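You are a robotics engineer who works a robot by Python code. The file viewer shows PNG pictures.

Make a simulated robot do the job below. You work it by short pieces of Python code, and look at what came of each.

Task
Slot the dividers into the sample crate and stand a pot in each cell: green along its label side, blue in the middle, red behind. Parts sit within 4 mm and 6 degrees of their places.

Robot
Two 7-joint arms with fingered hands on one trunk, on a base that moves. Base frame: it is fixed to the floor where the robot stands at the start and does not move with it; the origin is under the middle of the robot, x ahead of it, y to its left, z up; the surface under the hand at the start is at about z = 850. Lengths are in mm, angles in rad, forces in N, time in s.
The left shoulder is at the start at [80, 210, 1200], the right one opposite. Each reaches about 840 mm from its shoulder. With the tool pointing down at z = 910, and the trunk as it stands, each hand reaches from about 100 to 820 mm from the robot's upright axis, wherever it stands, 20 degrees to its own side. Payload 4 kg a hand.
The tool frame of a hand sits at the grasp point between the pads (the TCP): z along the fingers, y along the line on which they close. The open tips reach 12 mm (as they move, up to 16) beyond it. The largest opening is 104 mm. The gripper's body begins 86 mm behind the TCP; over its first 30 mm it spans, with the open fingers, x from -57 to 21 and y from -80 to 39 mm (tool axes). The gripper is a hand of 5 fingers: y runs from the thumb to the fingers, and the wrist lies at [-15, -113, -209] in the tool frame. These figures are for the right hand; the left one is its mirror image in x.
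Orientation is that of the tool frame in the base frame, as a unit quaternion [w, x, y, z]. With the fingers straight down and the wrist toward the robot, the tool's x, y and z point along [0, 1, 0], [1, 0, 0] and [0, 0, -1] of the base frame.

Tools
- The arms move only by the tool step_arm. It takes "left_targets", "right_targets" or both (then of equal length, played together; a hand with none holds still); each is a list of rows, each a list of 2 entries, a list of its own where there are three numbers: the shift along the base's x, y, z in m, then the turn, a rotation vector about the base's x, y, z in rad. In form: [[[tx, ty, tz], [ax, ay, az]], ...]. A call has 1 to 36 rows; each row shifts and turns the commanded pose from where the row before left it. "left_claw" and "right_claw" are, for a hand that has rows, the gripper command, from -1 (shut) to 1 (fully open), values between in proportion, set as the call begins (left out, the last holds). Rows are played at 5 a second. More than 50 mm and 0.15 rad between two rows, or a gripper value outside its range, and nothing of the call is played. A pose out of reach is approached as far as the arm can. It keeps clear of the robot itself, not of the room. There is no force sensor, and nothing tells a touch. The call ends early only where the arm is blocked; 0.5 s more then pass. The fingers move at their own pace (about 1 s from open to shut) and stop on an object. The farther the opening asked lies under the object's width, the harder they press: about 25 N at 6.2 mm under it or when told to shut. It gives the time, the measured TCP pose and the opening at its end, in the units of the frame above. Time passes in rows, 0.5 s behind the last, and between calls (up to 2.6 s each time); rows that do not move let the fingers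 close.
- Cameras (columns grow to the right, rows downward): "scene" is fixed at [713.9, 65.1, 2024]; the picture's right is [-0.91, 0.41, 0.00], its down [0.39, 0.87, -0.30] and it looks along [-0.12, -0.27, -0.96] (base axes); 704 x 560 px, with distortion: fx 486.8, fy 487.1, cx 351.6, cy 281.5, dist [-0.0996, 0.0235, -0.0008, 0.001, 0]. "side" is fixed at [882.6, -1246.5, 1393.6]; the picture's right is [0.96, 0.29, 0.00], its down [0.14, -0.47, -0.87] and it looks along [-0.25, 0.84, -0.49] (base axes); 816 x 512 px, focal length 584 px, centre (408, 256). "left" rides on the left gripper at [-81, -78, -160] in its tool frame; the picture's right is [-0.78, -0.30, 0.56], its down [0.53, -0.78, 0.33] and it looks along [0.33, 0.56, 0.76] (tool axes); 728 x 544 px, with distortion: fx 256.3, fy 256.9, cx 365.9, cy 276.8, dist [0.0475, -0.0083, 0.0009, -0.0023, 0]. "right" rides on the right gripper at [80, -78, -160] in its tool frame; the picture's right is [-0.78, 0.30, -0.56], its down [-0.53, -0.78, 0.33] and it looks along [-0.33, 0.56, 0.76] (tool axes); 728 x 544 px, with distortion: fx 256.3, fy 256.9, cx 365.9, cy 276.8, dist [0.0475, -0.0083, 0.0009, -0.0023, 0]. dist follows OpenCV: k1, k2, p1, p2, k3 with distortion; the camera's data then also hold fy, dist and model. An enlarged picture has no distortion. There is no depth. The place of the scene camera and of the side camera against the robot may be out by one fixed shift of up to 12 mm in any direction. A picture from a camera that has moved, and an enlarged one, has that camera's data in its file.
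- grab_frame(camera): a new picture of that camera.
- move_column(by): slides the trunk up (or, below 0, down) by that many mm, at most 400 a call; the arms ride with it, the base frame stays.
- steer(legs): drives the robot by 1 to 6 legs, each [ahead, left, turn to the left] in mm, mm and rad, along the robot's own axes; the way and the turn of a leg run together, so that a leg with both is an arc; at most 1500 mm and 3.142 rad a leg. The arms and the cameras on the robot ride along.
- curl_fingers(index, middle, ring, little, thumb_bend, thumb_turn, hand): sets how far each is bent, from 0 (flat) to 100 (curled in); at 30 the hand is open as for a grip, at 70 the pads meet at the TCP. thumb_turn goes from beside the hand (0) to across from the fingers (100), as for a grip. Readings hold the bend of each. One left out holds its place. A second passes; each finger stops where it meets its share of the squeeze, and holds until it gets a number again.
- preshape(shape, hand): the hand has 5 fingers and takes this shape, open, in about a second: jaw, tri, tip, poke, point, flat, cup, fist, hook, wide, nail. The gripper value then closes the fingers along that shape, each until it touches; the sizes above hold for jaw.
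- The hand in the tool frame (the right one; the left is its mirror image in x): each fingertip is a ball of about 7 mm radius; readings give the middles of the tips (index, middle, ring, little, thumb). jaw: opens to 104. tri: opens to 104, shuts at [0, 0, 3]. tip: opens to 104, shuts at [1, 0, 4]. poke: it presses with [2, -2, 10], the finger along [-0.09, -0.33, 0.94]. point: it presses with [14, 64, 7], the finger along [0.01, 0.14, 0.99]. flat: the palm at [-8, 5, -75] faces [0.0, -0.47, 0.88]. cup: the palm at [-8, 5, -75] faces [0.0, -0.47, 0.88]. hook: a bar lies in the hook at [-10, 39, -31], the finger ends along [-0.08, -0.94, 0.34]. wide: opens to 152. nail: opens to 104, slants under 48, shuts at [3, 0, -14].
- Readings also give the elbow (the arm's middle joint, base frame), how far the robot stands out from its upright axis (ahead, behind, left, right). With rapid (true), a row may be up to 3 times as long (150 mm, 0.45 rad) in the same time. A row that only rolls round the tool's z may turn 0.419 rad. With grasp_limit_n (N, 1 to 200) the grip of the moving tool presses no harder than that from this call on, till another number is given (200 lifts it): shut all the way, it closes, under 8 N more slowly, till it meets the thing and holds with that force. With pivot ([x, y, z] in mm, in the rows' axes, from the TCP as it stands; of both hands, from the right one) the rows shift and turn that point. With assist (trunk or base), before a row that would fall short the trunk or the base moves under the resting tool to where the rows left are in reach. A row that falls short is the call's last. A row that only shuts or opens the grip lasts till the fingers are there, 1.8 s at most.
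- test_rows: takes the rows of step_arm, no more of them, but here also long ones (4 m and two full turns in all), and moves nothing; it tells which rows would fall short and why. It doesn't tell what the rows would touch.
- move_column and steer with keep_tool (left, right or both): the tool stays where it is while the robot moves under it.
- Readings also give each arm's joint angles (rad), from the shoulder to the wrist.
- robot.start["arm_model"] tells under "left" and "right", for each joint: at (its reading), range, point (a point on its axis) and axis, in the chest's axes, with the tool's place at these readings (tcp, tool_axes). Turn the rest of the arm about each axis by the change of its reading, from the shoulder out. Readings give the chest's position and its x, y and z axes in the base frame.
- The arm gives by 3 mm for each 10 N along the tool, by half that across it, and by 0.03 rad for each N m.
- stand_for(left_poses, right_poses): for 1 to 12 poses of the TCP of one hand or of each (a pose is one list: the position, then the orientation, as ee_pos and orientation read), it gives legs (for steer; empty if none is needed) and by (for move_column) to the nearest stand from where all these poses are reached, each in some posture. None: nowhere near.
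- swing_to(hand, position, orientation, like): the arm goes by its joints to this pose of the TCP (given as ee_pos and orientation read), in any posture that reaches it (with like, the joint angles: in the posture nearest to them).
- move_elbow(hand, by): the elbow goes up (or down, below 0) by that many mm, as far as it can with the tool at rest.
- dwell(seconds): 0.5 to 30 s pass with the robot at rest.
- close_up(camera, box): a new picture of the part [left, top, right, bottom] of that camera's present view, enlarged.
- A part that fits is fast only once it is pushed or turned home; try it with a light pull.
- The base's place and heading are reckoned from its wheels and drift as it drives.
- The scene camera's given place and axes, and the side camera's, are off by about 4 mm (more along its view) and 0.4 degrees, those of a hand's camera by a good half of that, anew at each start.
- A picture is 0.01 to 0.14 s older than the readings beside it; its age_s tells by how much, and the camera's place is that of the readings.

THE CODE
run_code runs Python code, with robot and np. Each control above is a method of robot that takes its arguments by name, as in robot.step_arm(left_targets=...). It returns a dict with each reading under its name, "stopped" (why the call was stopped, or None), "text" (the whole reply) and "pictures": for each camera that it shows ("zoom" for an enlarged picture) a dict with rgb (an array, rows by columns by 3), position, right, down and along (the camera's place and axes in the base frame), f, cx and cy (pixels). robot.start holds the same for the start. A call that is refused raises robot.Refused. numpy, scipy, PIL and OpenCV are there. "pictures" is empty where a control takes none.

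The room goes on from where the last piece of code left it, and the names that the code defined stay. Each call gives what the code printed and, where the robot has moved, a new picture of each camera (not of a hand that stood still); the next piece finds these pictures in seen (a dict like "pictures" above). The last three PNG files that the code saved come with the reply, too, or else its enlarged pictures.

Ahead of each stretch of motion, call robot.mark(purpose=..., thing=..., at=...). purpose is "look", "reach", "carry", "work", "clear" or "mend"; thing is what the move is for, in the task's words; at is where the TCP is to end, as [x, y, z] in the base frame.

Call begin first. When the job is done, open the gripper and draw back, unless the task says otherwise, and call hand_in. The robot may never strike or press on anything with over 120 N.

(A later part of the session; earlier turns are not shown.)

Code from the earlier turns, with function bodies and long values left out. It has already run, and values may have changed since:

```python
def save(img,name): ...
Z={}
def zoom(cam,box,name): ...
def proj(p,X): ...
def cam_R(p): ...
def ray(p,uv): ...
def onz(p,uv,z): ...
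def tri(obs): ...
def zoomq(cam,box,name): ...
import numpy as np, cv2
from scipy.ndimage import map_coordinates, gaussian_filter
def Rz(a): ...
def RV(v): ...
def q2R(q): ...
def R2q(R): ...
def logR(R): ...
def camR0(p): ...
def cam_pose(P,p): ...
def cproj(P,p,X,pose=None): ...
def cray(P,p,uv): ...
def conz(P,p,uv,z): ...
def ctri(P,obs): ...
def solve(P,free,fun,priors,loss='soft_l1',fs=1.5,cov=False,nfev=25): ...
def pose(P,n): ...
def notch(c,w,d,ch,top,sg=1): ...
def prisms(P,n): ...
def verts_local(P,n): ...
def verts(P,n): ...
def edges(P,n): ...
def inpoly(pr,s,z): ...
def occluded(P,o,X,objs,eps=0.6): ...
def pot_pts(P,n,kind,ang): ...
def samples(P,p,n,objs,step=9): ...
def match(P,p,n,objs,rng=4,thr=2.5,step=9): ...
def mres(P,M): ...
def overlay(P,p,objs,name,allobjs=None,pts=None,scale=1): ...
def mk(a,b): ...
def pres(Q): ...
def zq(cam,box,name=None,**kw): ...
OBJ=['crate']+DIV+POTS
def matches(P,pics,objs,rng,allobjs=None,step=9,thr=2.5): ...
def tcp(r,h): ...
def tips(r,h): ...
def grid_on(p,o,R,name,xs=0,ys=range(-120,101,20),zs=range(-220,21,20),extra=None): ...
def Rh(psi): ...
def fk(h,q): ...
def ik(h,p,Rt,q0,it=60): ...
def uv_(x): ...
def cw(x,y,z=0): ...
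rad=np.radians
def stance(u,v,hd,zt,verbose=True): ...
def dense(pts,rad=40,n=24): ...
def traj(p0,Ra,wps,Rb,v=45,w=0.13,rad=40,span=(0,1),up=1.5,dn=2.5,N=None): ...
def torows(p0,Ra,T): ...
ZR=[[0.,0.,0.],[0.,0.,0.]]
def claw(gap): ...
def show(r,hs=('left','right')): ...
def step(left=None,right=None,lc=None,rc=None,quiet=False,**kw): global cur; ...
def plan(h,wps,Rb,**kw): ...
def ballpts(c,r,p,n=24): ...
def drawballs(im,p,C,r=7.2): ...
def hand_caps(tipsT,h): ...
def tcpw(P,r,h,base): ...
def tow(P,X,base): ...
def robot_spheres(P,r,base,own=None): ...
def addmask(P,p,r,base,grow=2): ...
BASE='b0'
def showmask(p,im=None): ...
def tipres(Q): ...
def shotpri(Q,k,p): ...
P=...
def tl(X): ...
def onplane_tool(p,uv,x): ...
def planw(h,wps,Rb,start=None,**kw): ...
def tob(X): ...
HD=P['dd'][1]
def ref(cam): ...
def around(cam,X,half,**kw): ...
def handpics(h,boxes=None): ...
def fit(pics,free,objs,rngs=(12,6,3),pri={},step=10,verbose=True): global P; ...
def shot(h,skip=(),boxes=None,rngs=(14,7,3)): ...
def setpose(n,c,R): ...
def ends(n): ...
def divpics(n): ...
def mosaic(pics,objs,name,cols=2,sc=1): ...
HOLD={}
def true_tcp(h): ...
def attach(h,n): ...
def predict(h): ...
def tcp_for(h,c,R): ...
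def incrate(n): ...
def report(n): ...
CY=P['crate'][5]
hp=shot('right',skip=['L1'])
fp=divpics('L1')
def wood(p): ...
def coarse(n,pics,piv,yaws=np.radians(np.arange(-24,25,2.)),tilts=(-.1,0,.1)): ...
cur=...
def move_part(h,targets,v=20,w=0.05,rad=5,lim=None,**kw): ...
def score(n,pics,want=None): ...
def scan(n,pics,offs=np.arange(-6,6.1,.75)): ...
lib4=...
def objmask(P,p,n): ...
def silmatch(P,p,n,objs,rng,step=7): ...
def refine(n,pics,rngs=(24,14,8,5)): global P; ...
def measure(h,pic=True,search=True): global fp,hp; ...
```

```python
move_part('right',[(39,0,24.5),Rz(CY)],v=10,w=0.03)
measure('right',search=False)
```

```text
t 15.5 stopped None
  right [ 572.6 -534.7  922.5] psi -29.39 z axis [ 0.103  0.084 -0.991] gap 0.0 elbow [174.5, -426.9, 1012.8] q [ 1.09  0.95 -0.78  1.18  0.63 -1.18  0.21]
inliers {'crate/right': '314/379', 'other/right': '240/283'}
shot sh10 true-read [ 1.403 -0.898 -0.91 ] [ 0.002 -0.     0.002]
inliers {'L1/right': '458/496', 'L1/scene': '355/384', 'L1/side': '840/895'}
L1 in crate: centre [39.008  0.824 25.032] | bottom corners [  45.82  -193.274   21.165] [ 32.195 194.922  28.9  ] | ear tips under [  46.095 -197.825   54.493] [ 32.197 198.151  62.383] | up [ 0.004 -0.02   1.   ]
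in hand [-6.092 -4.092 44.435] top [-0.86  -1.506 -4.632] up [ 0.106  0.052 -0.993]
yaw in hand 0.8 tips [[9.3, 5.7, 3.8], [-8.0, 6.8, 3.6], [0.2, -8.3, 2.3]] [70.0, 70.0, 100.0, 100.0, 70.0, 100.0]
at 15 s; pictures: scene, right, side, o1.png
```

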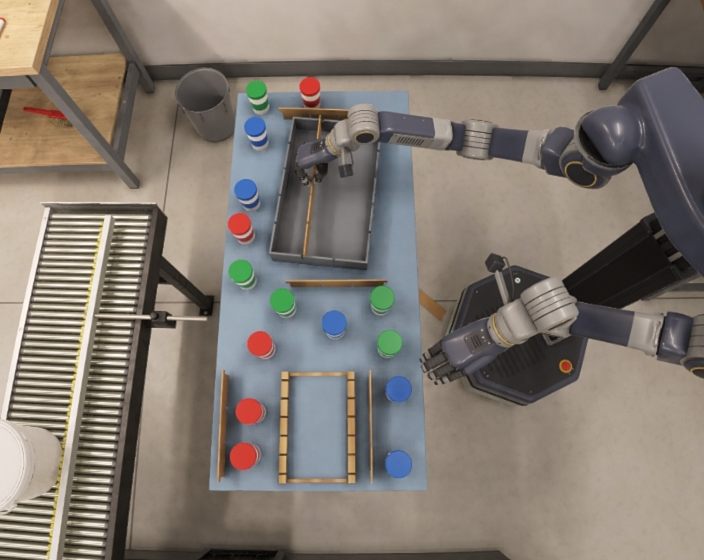

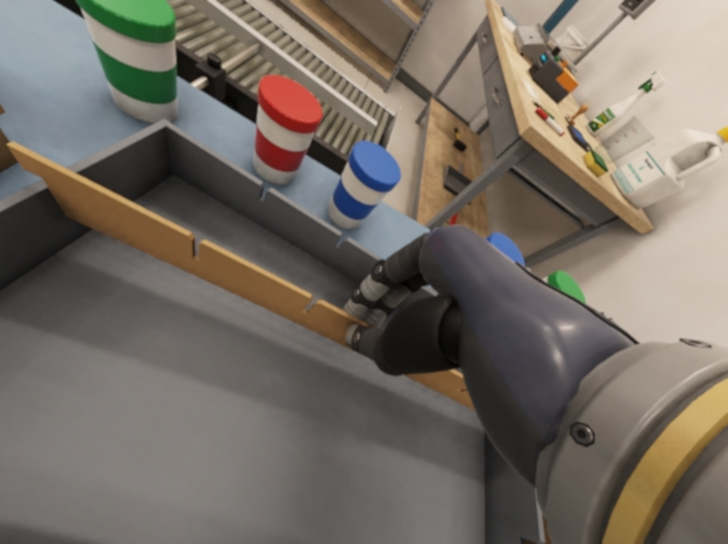

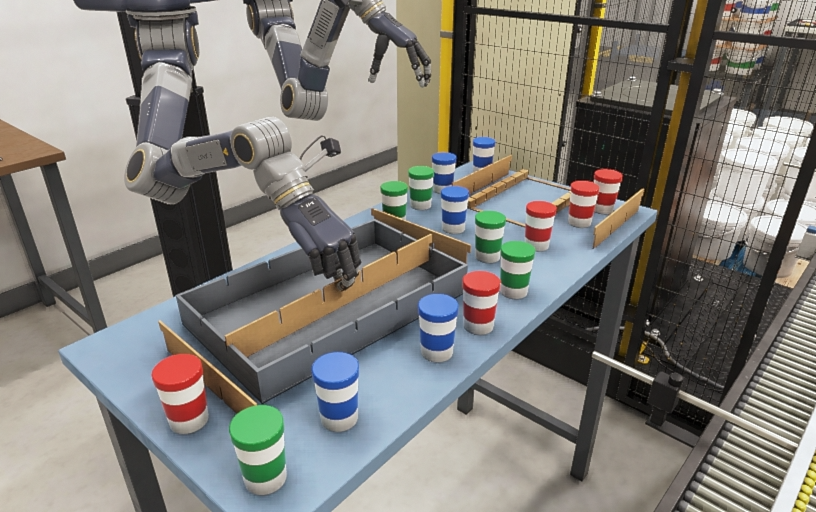

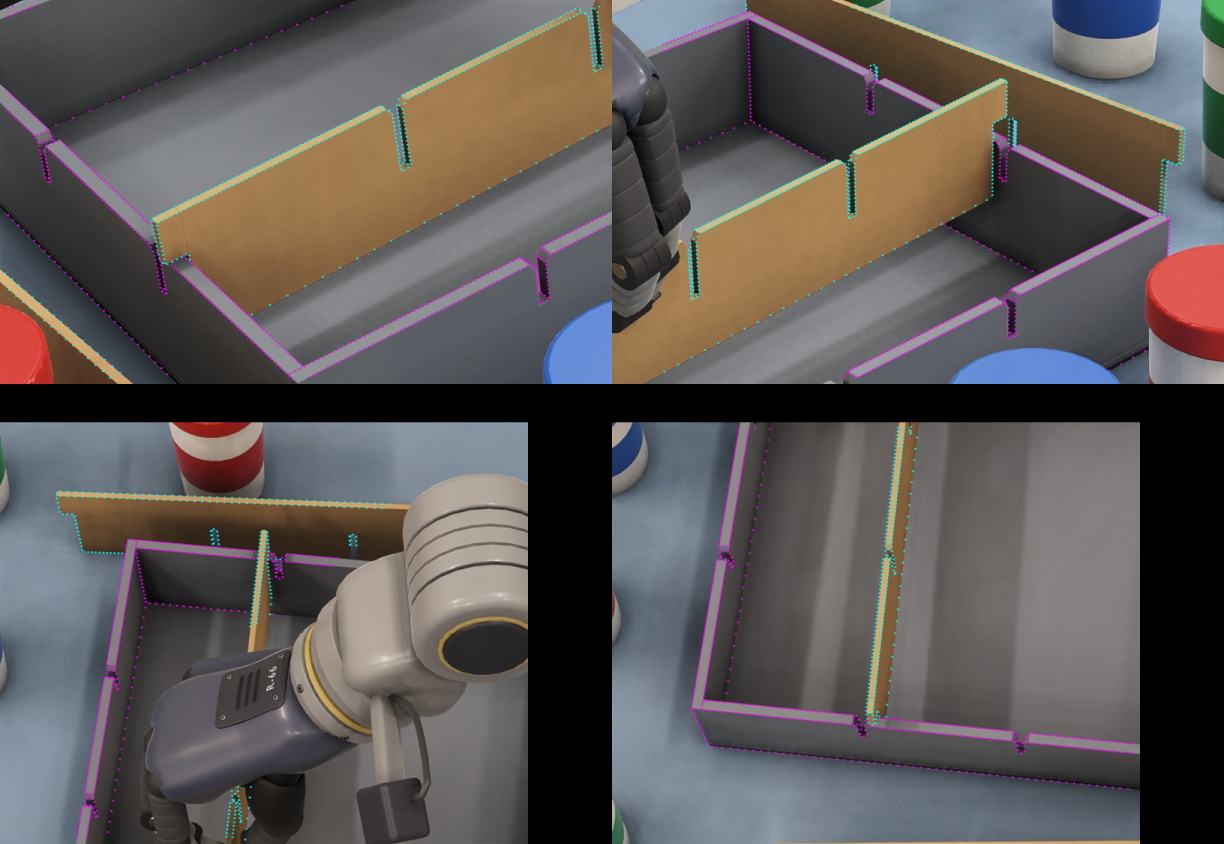

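```python
robot.mark(purpose='work',thing='long divider',at=tob(cw(39,0,50)))
c,Rr=incrate('L1')
move_part('right',[(35.2,0.6,24.5),Rz(CY+np.arctan2(39-32.2,396)-0.012)@RV([0.045,0,0])],v=3,w=0.02)
measure('right',search=False)
```

```text
t 16.6 stopped None
  right [ 569.2 -533.2  921.6] psi -31.08 z axis [ 0.121  0.101 -0.987] gap 0.0 elbow [170.3, -425.9, 1007.2] q [ 1.11  0.92 -0.77  1.21  0.62 -1.19  0.24]
inliers {'crate/right': '314/381', 'other/right': '252/289'}
shot sh11 true-read [-0.236  0.078 -1.203] [0.002 0.001 0.003]
inliers {'L1/right': '454/493', 'L1/scene': '373/396', 'L1/side': '831/879'}
L1 in crate: centre [34.193  0.69  23.434] | bottom corners [  36.525 -193.524   20.12 ] [ 31.861 194.903  26.749] | ear tips under [  37.374 -197.977   53.451] [ 32.617 198.236  60.213] | up [ 0.024 -0.017  1.   ]
in hand [-7.037 -3.426 44.733] top [-0.427  0.287 -4.094] up [ 0.134  0.075 -0.988]
yaw in hand 1.1 tips [[9.3, 5.7, 3.8], [-8.0, 6.8, 3.6], [0.2, -8.3, 2.3]] [70.0, 70.0, 100.0, 100.0, 70.0, 100.0]
at 17 s; pictures: scene, right, side, o1.png
```

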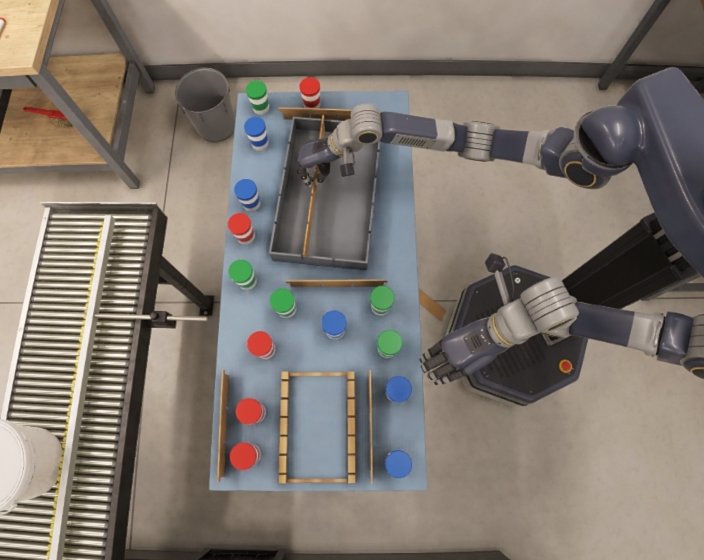

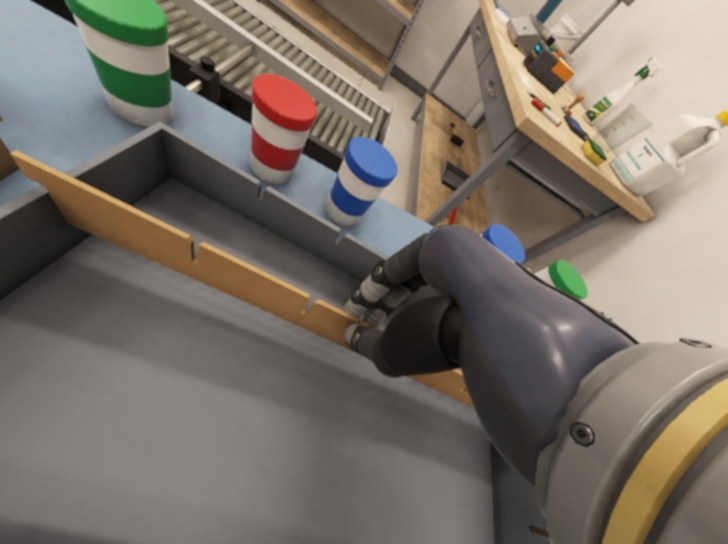

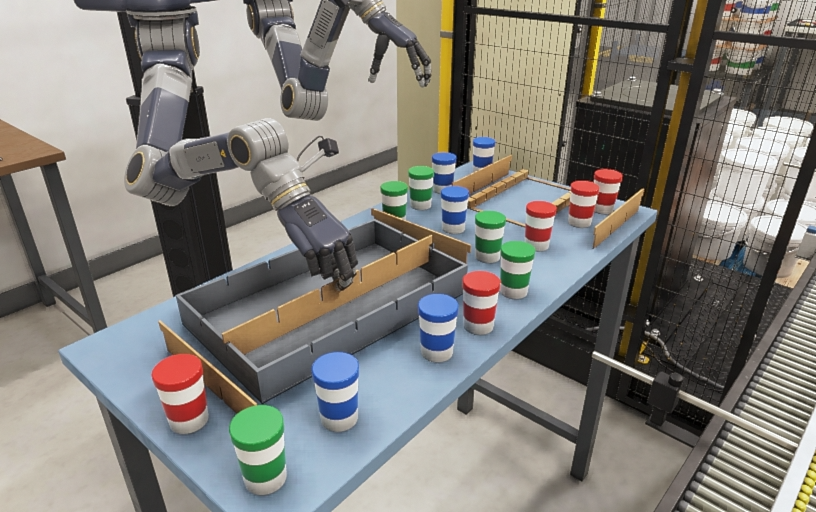

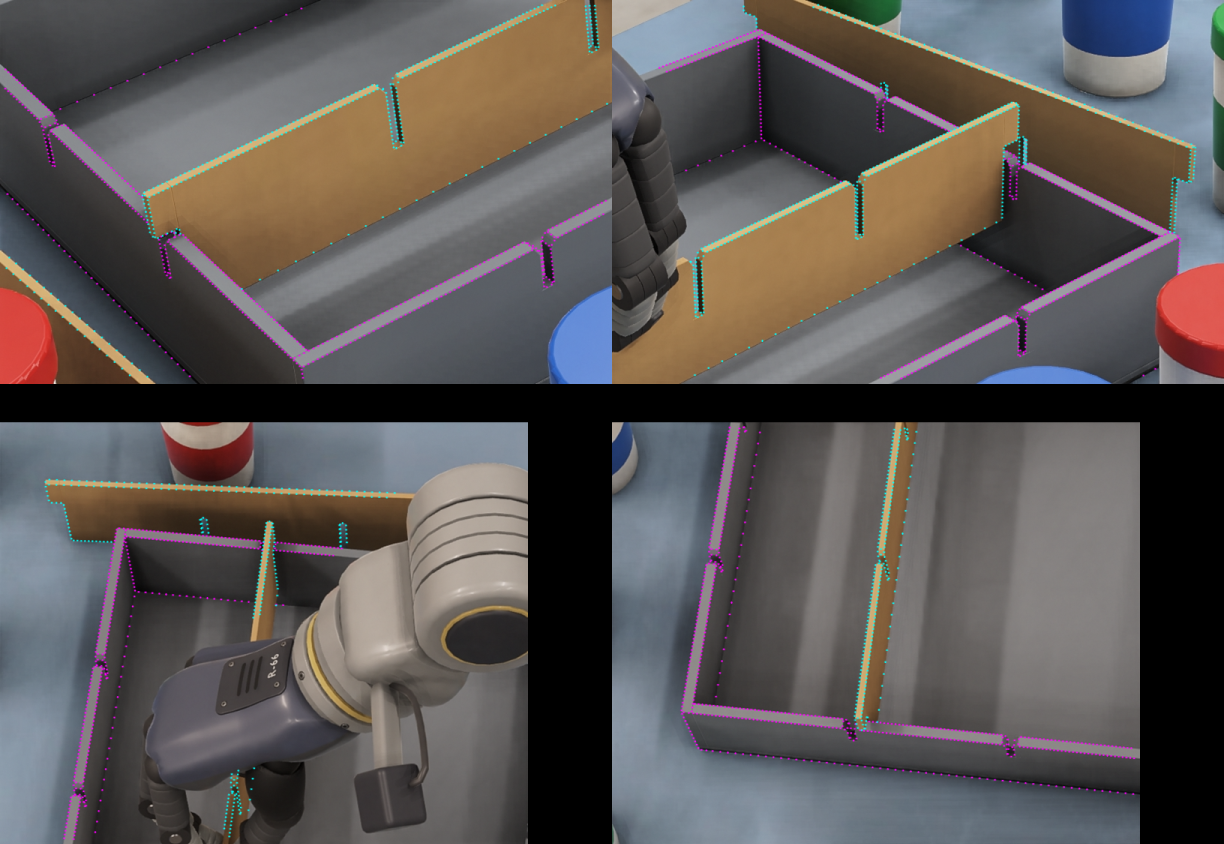

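```python
move_part('right',[(39.1,-0.3,23.0),Rz(CY-0.004)@RV([0.017,0,0])],v=3,w=0.02)
measure('right',search=False)
```

```text
t 17.7 stopped None
  right [ 572.1 -537.1  919.5] psi -32.20 z axis [ 0.142  0.088 -0.986] gap 0.0 elbow [171.0, -422.6, 1006.0] q [ 1.11  0.92 -0.77  1.22  0.6  -1.16  0.26]
inliers {'crate/right': '324/386', 'other/right': '260/284'}
shot sh12 true-read [ 0.094  0.554 -0.502] [0.004 0.    0.001]
inliers {'L1/right': '457/492', 'L1/scene': '364/390', 'L1/side': '792/890'}
L1 in crate: centre [38.804 -0.347 23.349] | bottom corners [  37.515 -194.563   19.636] [ 40.093 193.869  27.063] | ear tips under [  37.767 -199.096   52.967] [ 40.396 197.121  60.542] | up [ 0.008 -0.019  1.   ]
in hand [-6.709 -4.195 43.38 ] top [-0.064 -0.199 -5.42 ] up [ 0.134  0.081 -0.988]
yaw in hand 1.3 tips [[9.3, 5.7, 3.8], [-8.0, 6.8, 3.6], [0.3, -7.8, 3.1]] [70.0, 70.0, 100.0, 100.0, 70.0, 100.0]
at 18 s; pictures: scene, right, side, o1.png
```

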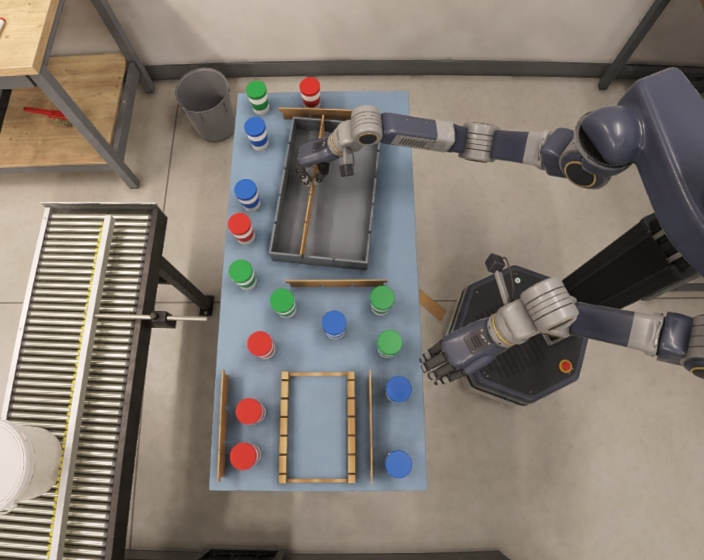

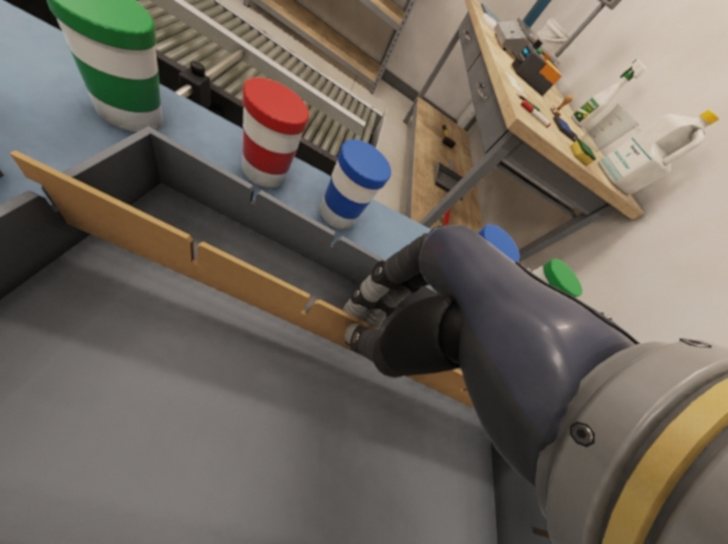

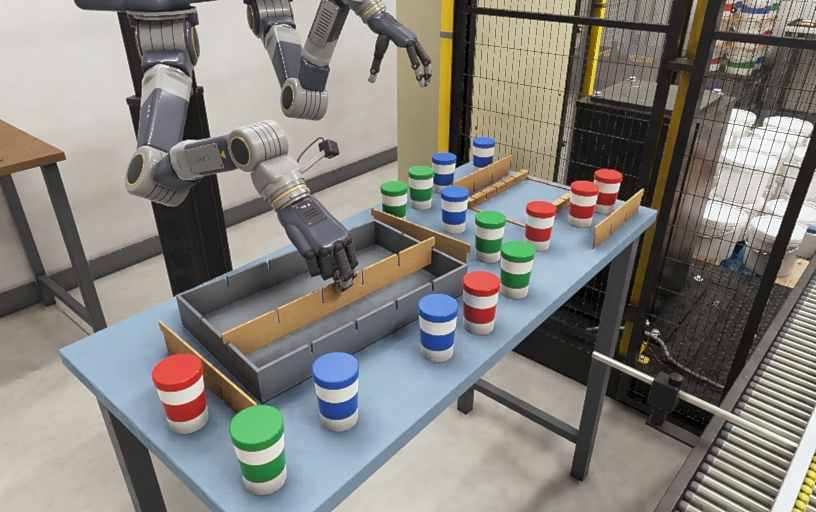

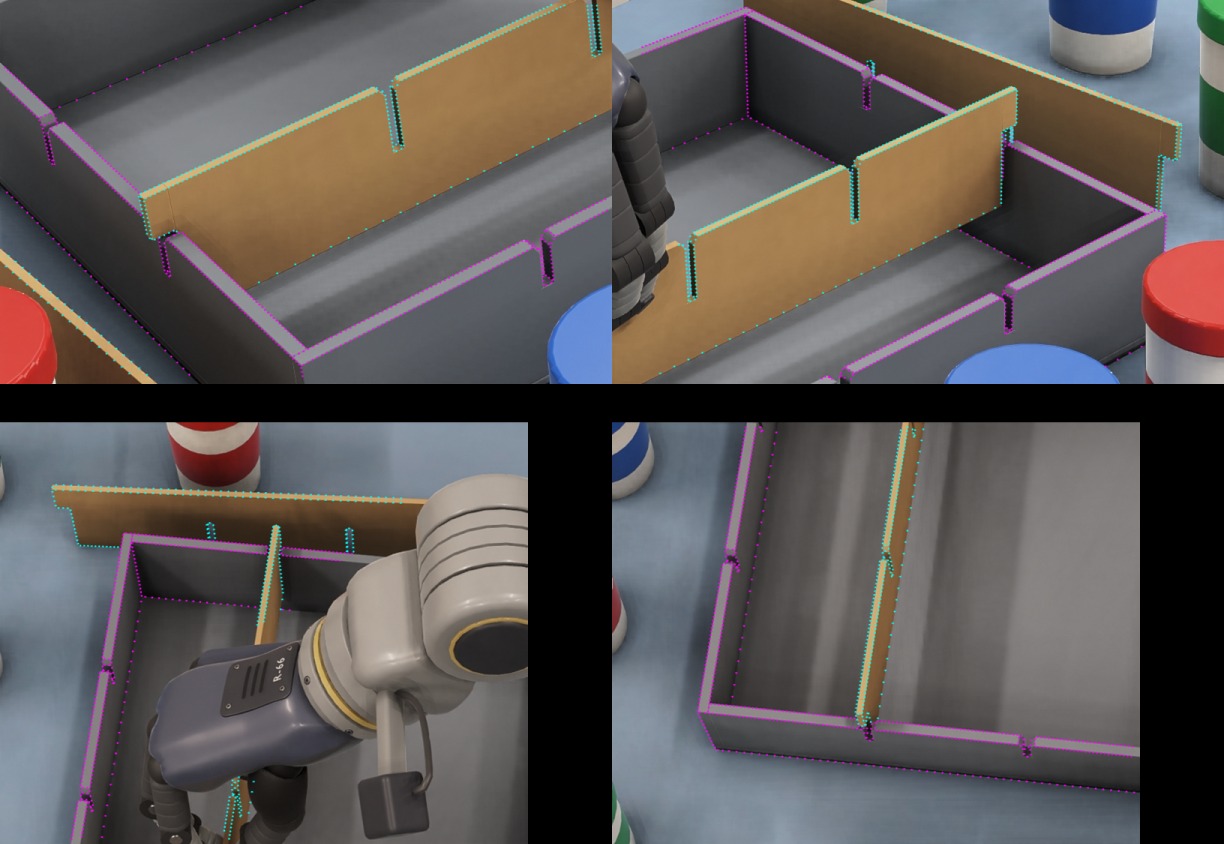

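```python
move_part('right',[(39.0,0,4.0),Rz(CY+0.003)],v=5,w=0.02)
measure('right',search=False)
```

```text
t 19.0 stopped None
  right [ 573.  -536.5  901.7] psi -31.59 z axis [ 0.142  0.073 -0.987] gap 0.0 elbow [166.7, -420.1, 1000.0] q [ 1.12  0.89 -0.8   1.2   0.59 -1.11  0.25]
inliers {'crate/right': '285/358', 'other/right': '202/228'}
shot sh13 true-read [ 0.578 -0.343 -0.318] [ 0.    -0.002  0.001]
inliers {'L1/right': '442/494', 'L1/scene': '365/382', 'L1/side': '850/876'}
L1 in crate: centre [38.671 -0.448  5.04 ] | bottom corners [  38.487 -194.704    5.03 ] [ 38.855 193.807   5.05 ] | ear tips under [  38.819 -198.599   38.441] [ 39.195 197.699  38.46 ] | up [ 0.01 -0.    1.  ]
in hand [-6.636 -6.272 43.911] top [ 0.145 -1.592 -4.81 ] up [ 0.137  0.095 -0.986]
yaw in hand 1.1 tips [[9.7, 6.6, 3.8], [-8.0, 6.8, 3.6], [0.9, -6.6, 2.7]] [70.0, 70.0, 100.0, 100.0, 70.0, 100.0]
at 19 s; pictures: scene, right, side, o1.png
```

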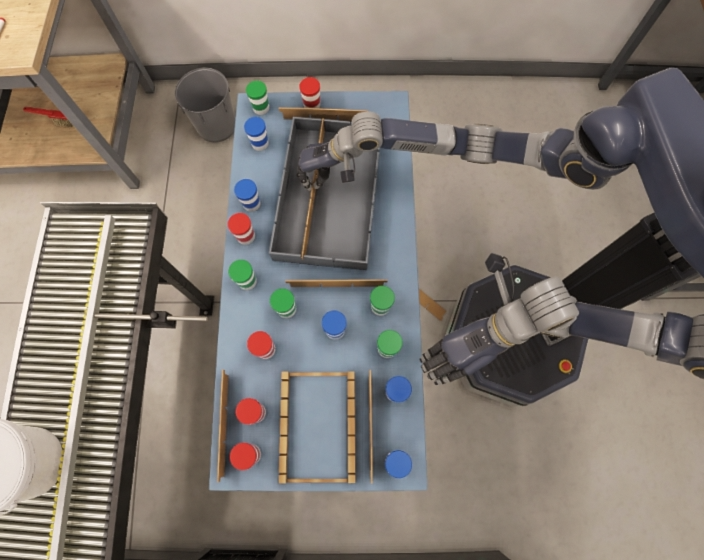

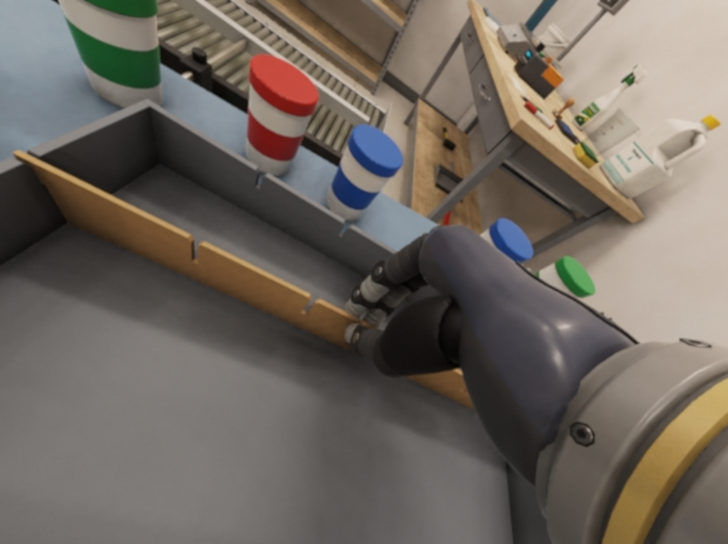

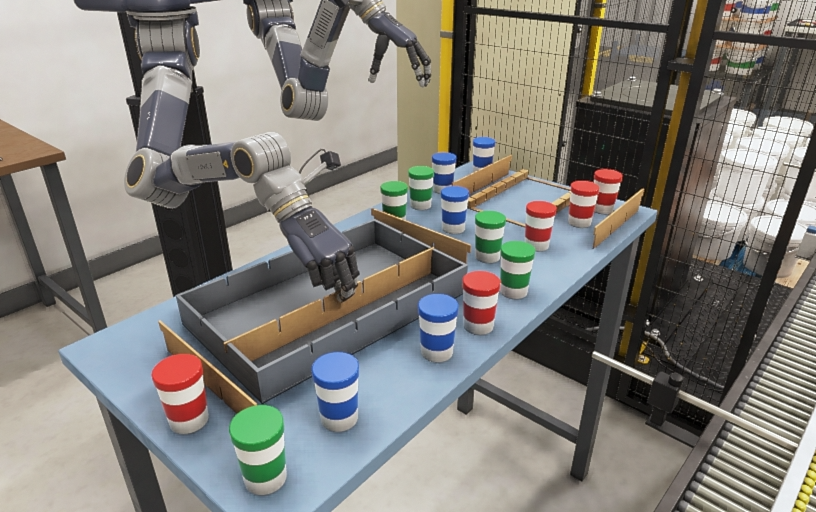

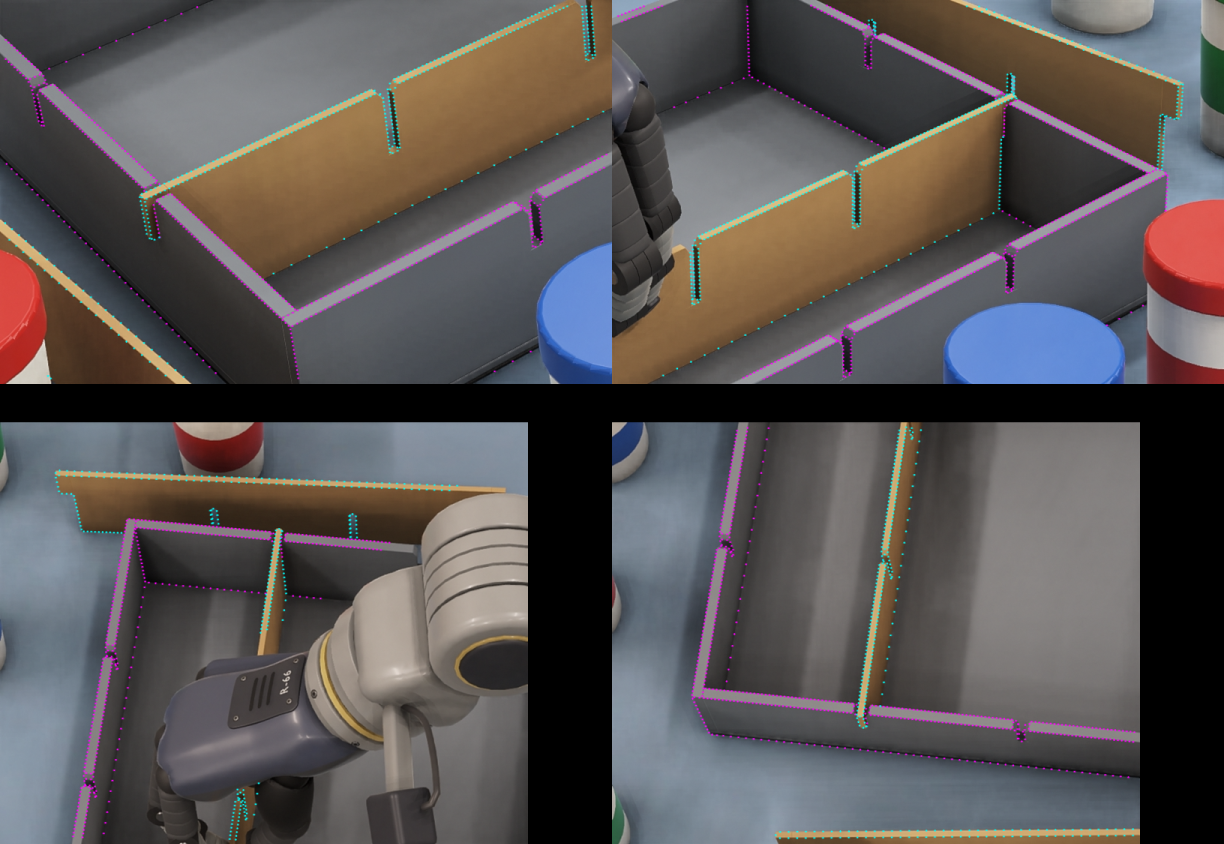

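```python
del HOLD['right']
pf1=zq('scene',[400,270,470,326]); addmask(P,pf1,cur,BASE)
k,pl=handpics('left',[[0,290,200,470],[100,20,440,274],[200,100,480,330]])
fit(pl[1:],{k:None},OBJ,(8,4,3),{k:(0,[5,5,5,.02,.02,.02])},step=14)
a=conz(P,Z['fl1'],[(297,387),(328,327),(168,199)],3); print(a)
d=a[2]-a[1]; d/=np.linalg.norm(d); up=np.array([-d[1],d[0],0]); up*=np.sign(up@(a[0]-a[1]))
R2=np.c_[np.cross(d,up),d,up]; c=a[1]+d*194.2; c[2]=1.5
def setflat(n,c,R):
    # yaw such that the rest is a turn about a horizontal axis
    yaw=np.arctan2(-R[0,1],R[1,1])
    for _ in range(30): v=logR(Rz(-yaw)@R); yaw+=0.7*v[2]
    P[n]=np.r_[c-[0,0,P['z0'][0]],v[0],v[1],yaw]
setpose=setflat
setflat('L2',c,R2); print(np.abs(pose(P,'L2')[1]-R2).max())
OBJ.append('L2')
for rng in(20,10,5,3):
    M=[m for m in (silmatch(P,p,'L2',['L2'],rng) for p in (pf1,pl[0])) if m]
    P,r,sd=solve(P,{'L2':[0,1,2,5]},lambda Q:mres(Q,M),{},fs=rng/4,nfev=4)
c,R2=pose(P,'L2'); print('centre',c+R2@[0,0,HD/2],uv_(c+R2@[0,0,HD/2]),'up',R2[:,2],np.degrees(np.arctan2(R2[1,2],R2[0,2])),sd)
mosaic([pf1,pl[0]],['L2'],'o1.png')
print('side wall foot',conz(P,ref('side'),[(230,205),(380,165),(30,262)],0))
print('other table legs',conz(P,ref('side'),[(100,335)],0),conz(P,ref('scene'),[(603,88),(400,77),(700,80),(700,550),(700,300)],0))
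print('base outline',conz(P,ref('scene'),[(463,292),(443,340),(480,392),(525,404),(578,375),(588,335),(525,268)],150))
```

```text
inliers {'other/left': '1086/1180'}
[[ 202.001 -194.06     3.   ]
 [ 160.345 -224.948    3.   ]
 [ 224.045 -361.718    3.   ]]
2.83276944882399e-16
centre [ 262.13  -390.018   -2.966] [ 397.828 -250.119] up [0.913 0.409 0.   ] 24.139960512662647 {'L2': array([0.173, 0.133, 0.854, 0.001])}
side wall foot [[ -990.204  1428.319     0.   ]
 [ -371.964  2302.407     0.   ]
 [-1551.137   564.733     0.   ]]
other table legs [[-806.766  183.582    0.   ]] [[-1139.038  -932.799     0.   ]
 [ -194.863 -1405.923    -0.   ]
 [-1680.449  -773.657     0.   ]
 [ -322.818  1069.669     0.   ]
 [ -916.151   212.765     0.   ]]
base outline [[ 105.033 -244.636  150.   ]
 [ 267.983 -104.457  150.   ]
 [ 230.144  133.393  150.   ]
 [  94.172  246.483  150.   ]
 [-151.116  239.886  150.   ]
 [-271.418  121.382  150.   ]
 [-178.114 -229.071  150.   ]]
at 19 s; pictures: o1.png
```

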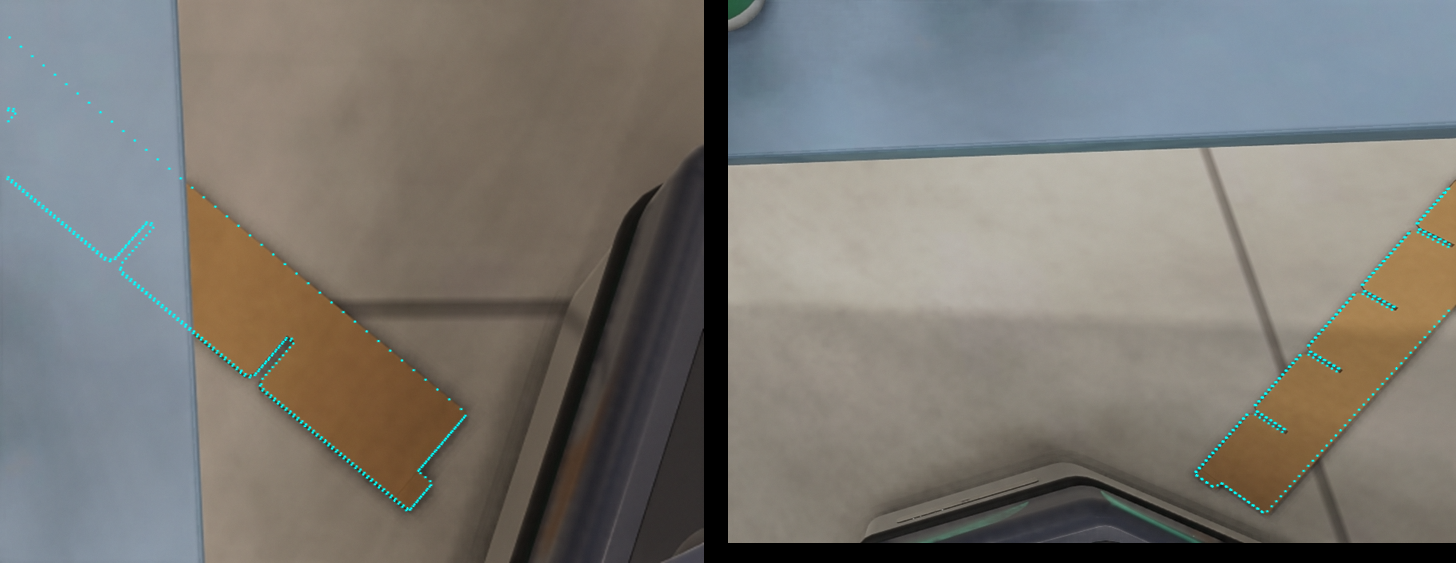

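```python
print('brown table corner',[conz(P,ref('side'),(62,155),z)[0] for z in(700,800,900)])
a,Ra=tcpw(P,cur,'right',BASE)
robot.mark(purpose='clear',thing='long divider',at=tob(a+[0,0,70]))
step(right=[ZR]+planw('right',[a+[0,0,70]],Ra,v=35,dn=1.5),rc=claw(22),grasp_limit_n=6)
robot.mark(purpose='mend',thing='fallen long divider',at=[262.,-390.,0.])
cur=robot.preshape(shape='nail',hand='right'); print(cur['right_fingertips'],cur['right_finger_gap'])
step(right=planw('right',[[470,-250,1010]],Rh(rad(24))),rc=claw(54)); print(cur['right_fingertips'],cur['right_bend'])
o,R=tcpw(P,cur,'right',BASE)
p=around('side',o+R@[0,0,-25],50); grid_on(p,o,R,'o1.png',ys=range(-60,61,10),zs=range(-60,21,10),extra=tips(cur,'right')[[0,4]])
p=zq('right',[290,230,470,400]); save(p['rgb'],'o2.png')
```

```text
brown table corner [array([-851.225,  296.385,  700.   ]), array([-601.869,   75.479,  800.   ]), array([-352.513, -145.427,  900.   ])]
t 21.2 stopped None
  right [ 573.9 -536.6  971.3] psi -31.59 z axis [ 0.142  0.073 -0.987] gap 21.9 elbow [181.7, -434.7, 1026.6] q [ 1.1   1.01 -0.74  1.25  0.63 -1.27  0.28]
[[1.0, 55.3, 4.3], [-8.9, -3.6, -45.1], [-24.7, -7.1, -55.7], [-36.1, -7.5, -62.2], [0.6, -57.9, 2.0]] 93.6
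t 24.6 stopped None
  right [ 468.8 -249.8 1012.1] psi 23.67 z axis [ 0.003  0.001 -1.   ] gap 54.1 elbow [182.8, -418.4, 1010.8] q [ 1.05  0.94 -0.92  1.95  1.01 -1.66  0.04]
[[0.1, 34.4, -9.2], [-9.4, -4.3, -46.8], [-24.7, -7.1, -55.7], [-36.5, -9.6, -62.2], [1.1, -34.8, -11.3]] [55.0, 93.0, 95.0, 96.0, 38.0, 100.0]
at 25 s; pictures: scene, right, side, o1.png, o2.png
```

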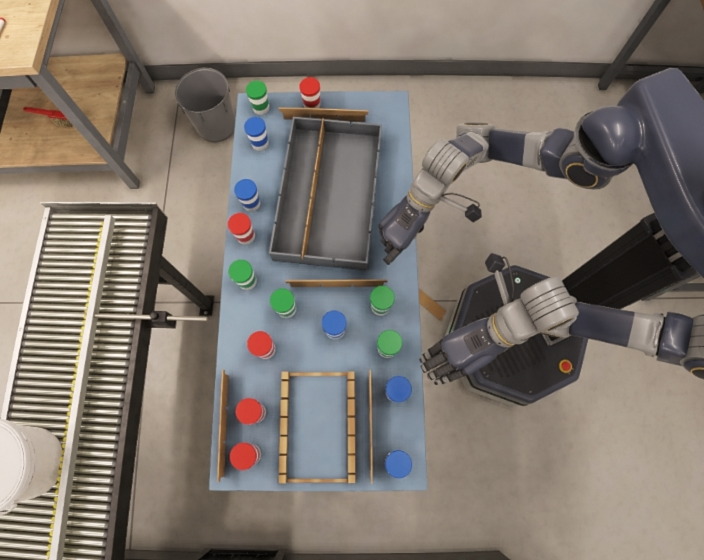

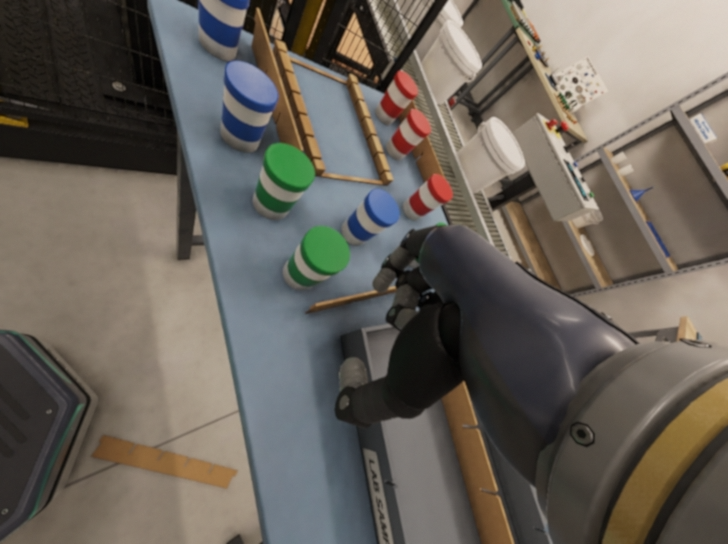

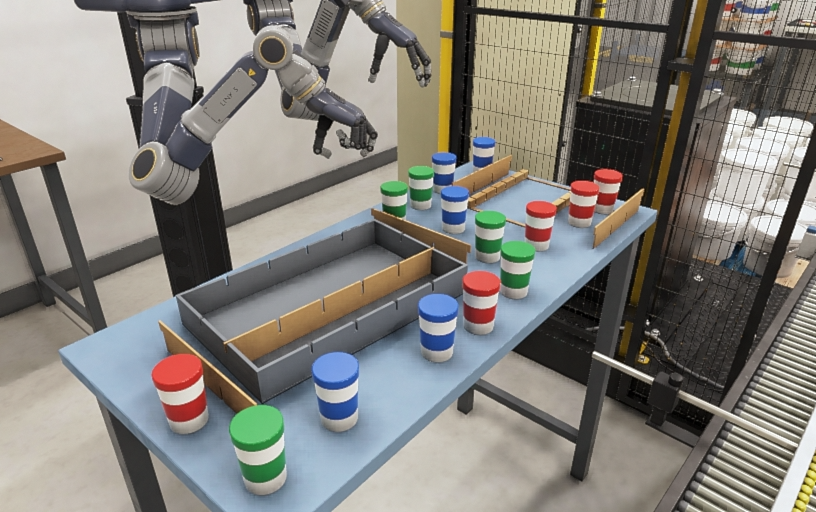

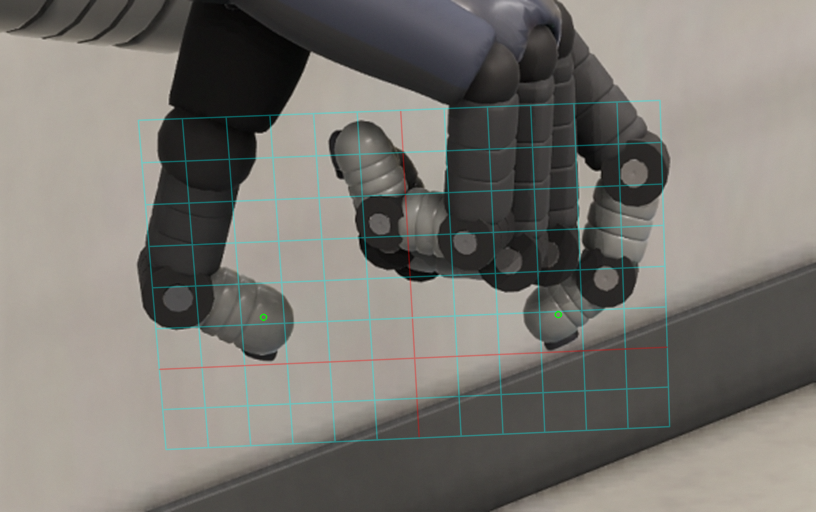

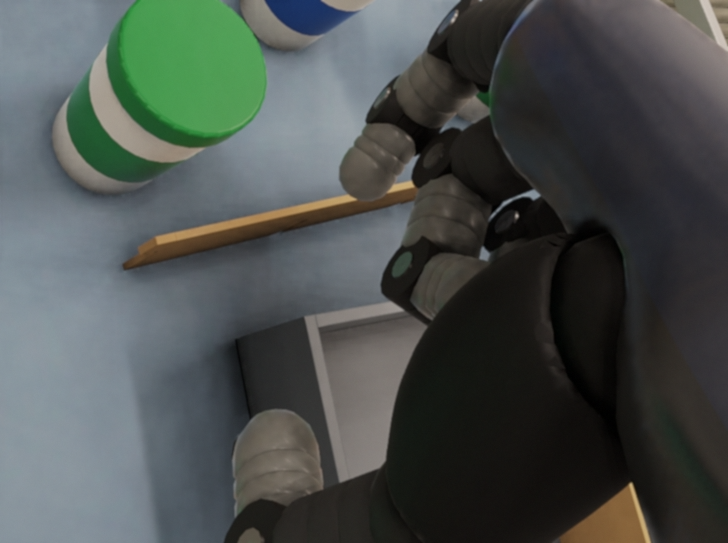

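```python
hp=shot('right',skip=['L2'],boxes=[[150,0,490,254],[200,120,480,330],[300,320,580,530]])
cur=robot.steer(legs=[[-120,0,0],[-125,-190,0]]); show(cur); print(cur['robot x, y, heading'],cur['chest position'],cur['stands out'])
```

```text
inliers {'other/right': '866/1085', 'crate/right': '103/176'}
shot sh15 true-read [ 0.    -0.448 -0.016] [0.002 0.    0.001]
t 27.8 stopped None
  left [ 253.1 -180.9 1106. ] psi 0.16 z axis [-0.001  0.004 -1.   ] gap 103.7 elbow [13.1, -163.0, 1040.6] q [-0.81  1.09  0.31  1.67 -0.69 -2.02  0.05]
  right [ 229.1 -433.1 1011.3] psi 23.83 z axis [ 0.003 -0.002 -1.   ] gap 54.1 elbow [-55.3, -606.2, 1013.7] q [ 1.04  0.94 -0.92  1.95  1.01 -1.66  0.04]
[-240.4, -186.8, 0.003] [-237.2, -185.5, 1196.8] [570.0, 270.0, 300.0, 497.0]
at 28 s; pictures: scene, right, left, side, 212_zoom.png, 213_zoom.png, 214_zoom.png
```

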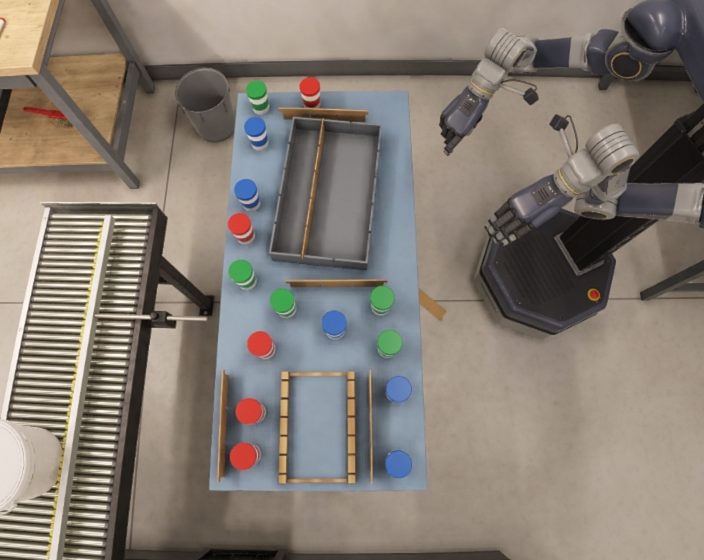

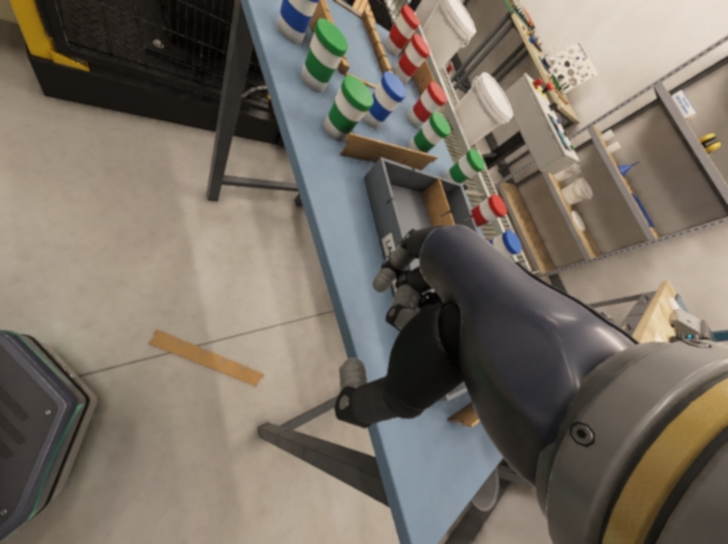

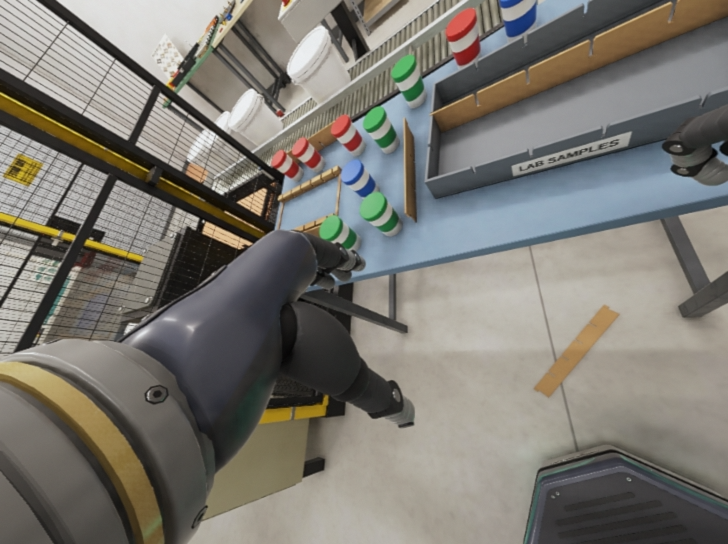

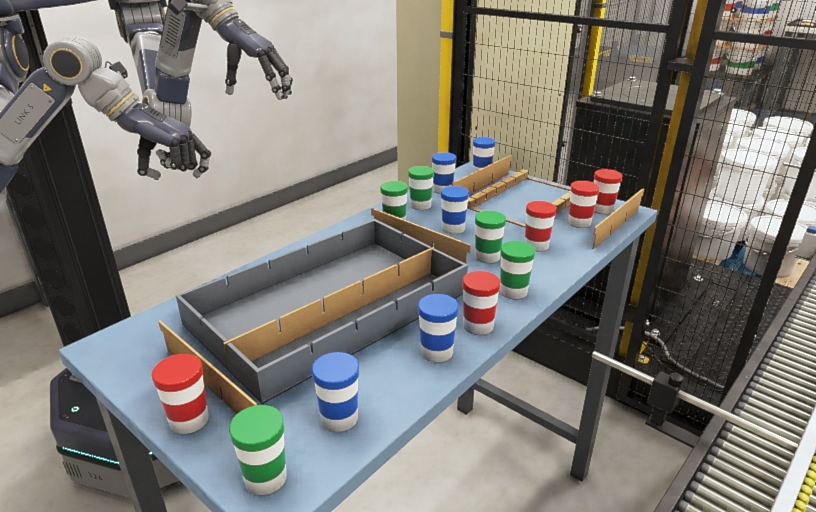

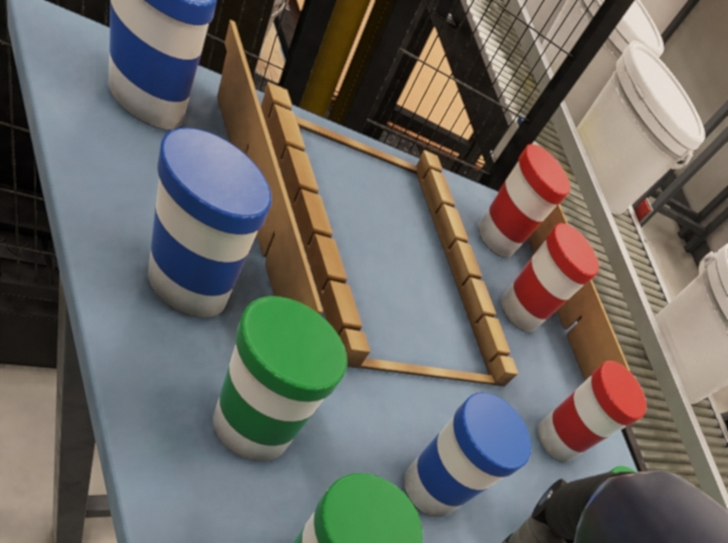

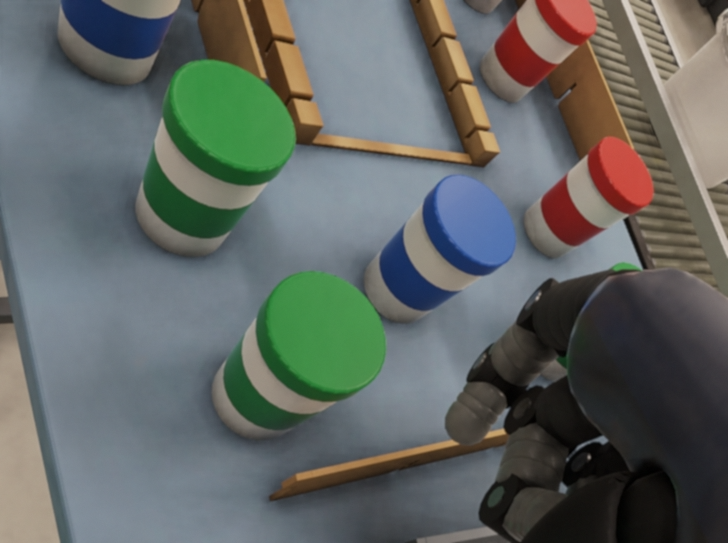

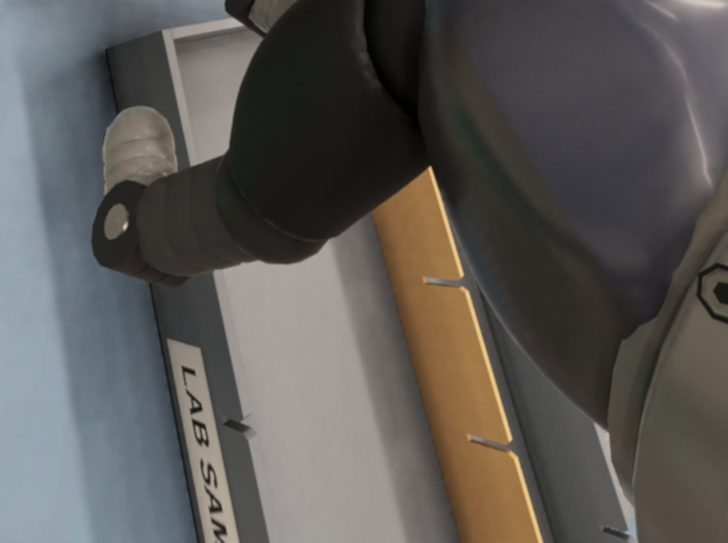

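```python
P['b1']=np.zeros(6); BASE='b1'
def rebase(pics,objs,rngs=(25,12,6,3)):
    """planar fit of the base's drift from hand pictures"""
    global P
    ks=[p.pop('shot',None) for p in pics]
    fit(pics,{BASE:[0,1,5]},objs,rngs,step=14); print(BASE,P[BASE])
    for p,k in zip(pics,ks):
        if k: p['shot']=k
k1,pr=handpics('right',[[260,0,540,230],[330,130,530,280]]); k2,pl=handpics('left',[[0,0,330,246],[240,40,480,250]])
TAB=[n for n in OBJ if n!='L2']
rebase(pr+pl,TAB)
mosaic([pr[0],pl[0]],TAB,'o1.png',sc=.75)
S=robot_spheres(P,cur,BASE); print('foremost u',max(uv_(s[:3])[0]+s[3] for s in S))
```

```text
inliers {'crate/right': '95/249', 'other/right': '341/956', 'crate/left': '404/465', 'other/left': '885/992'}
b1 [-4.511 -5.95   0.     0.     0.    -0.   ]
foremost u 440.0531089390828
at 28 s; pictures: o1.png
```

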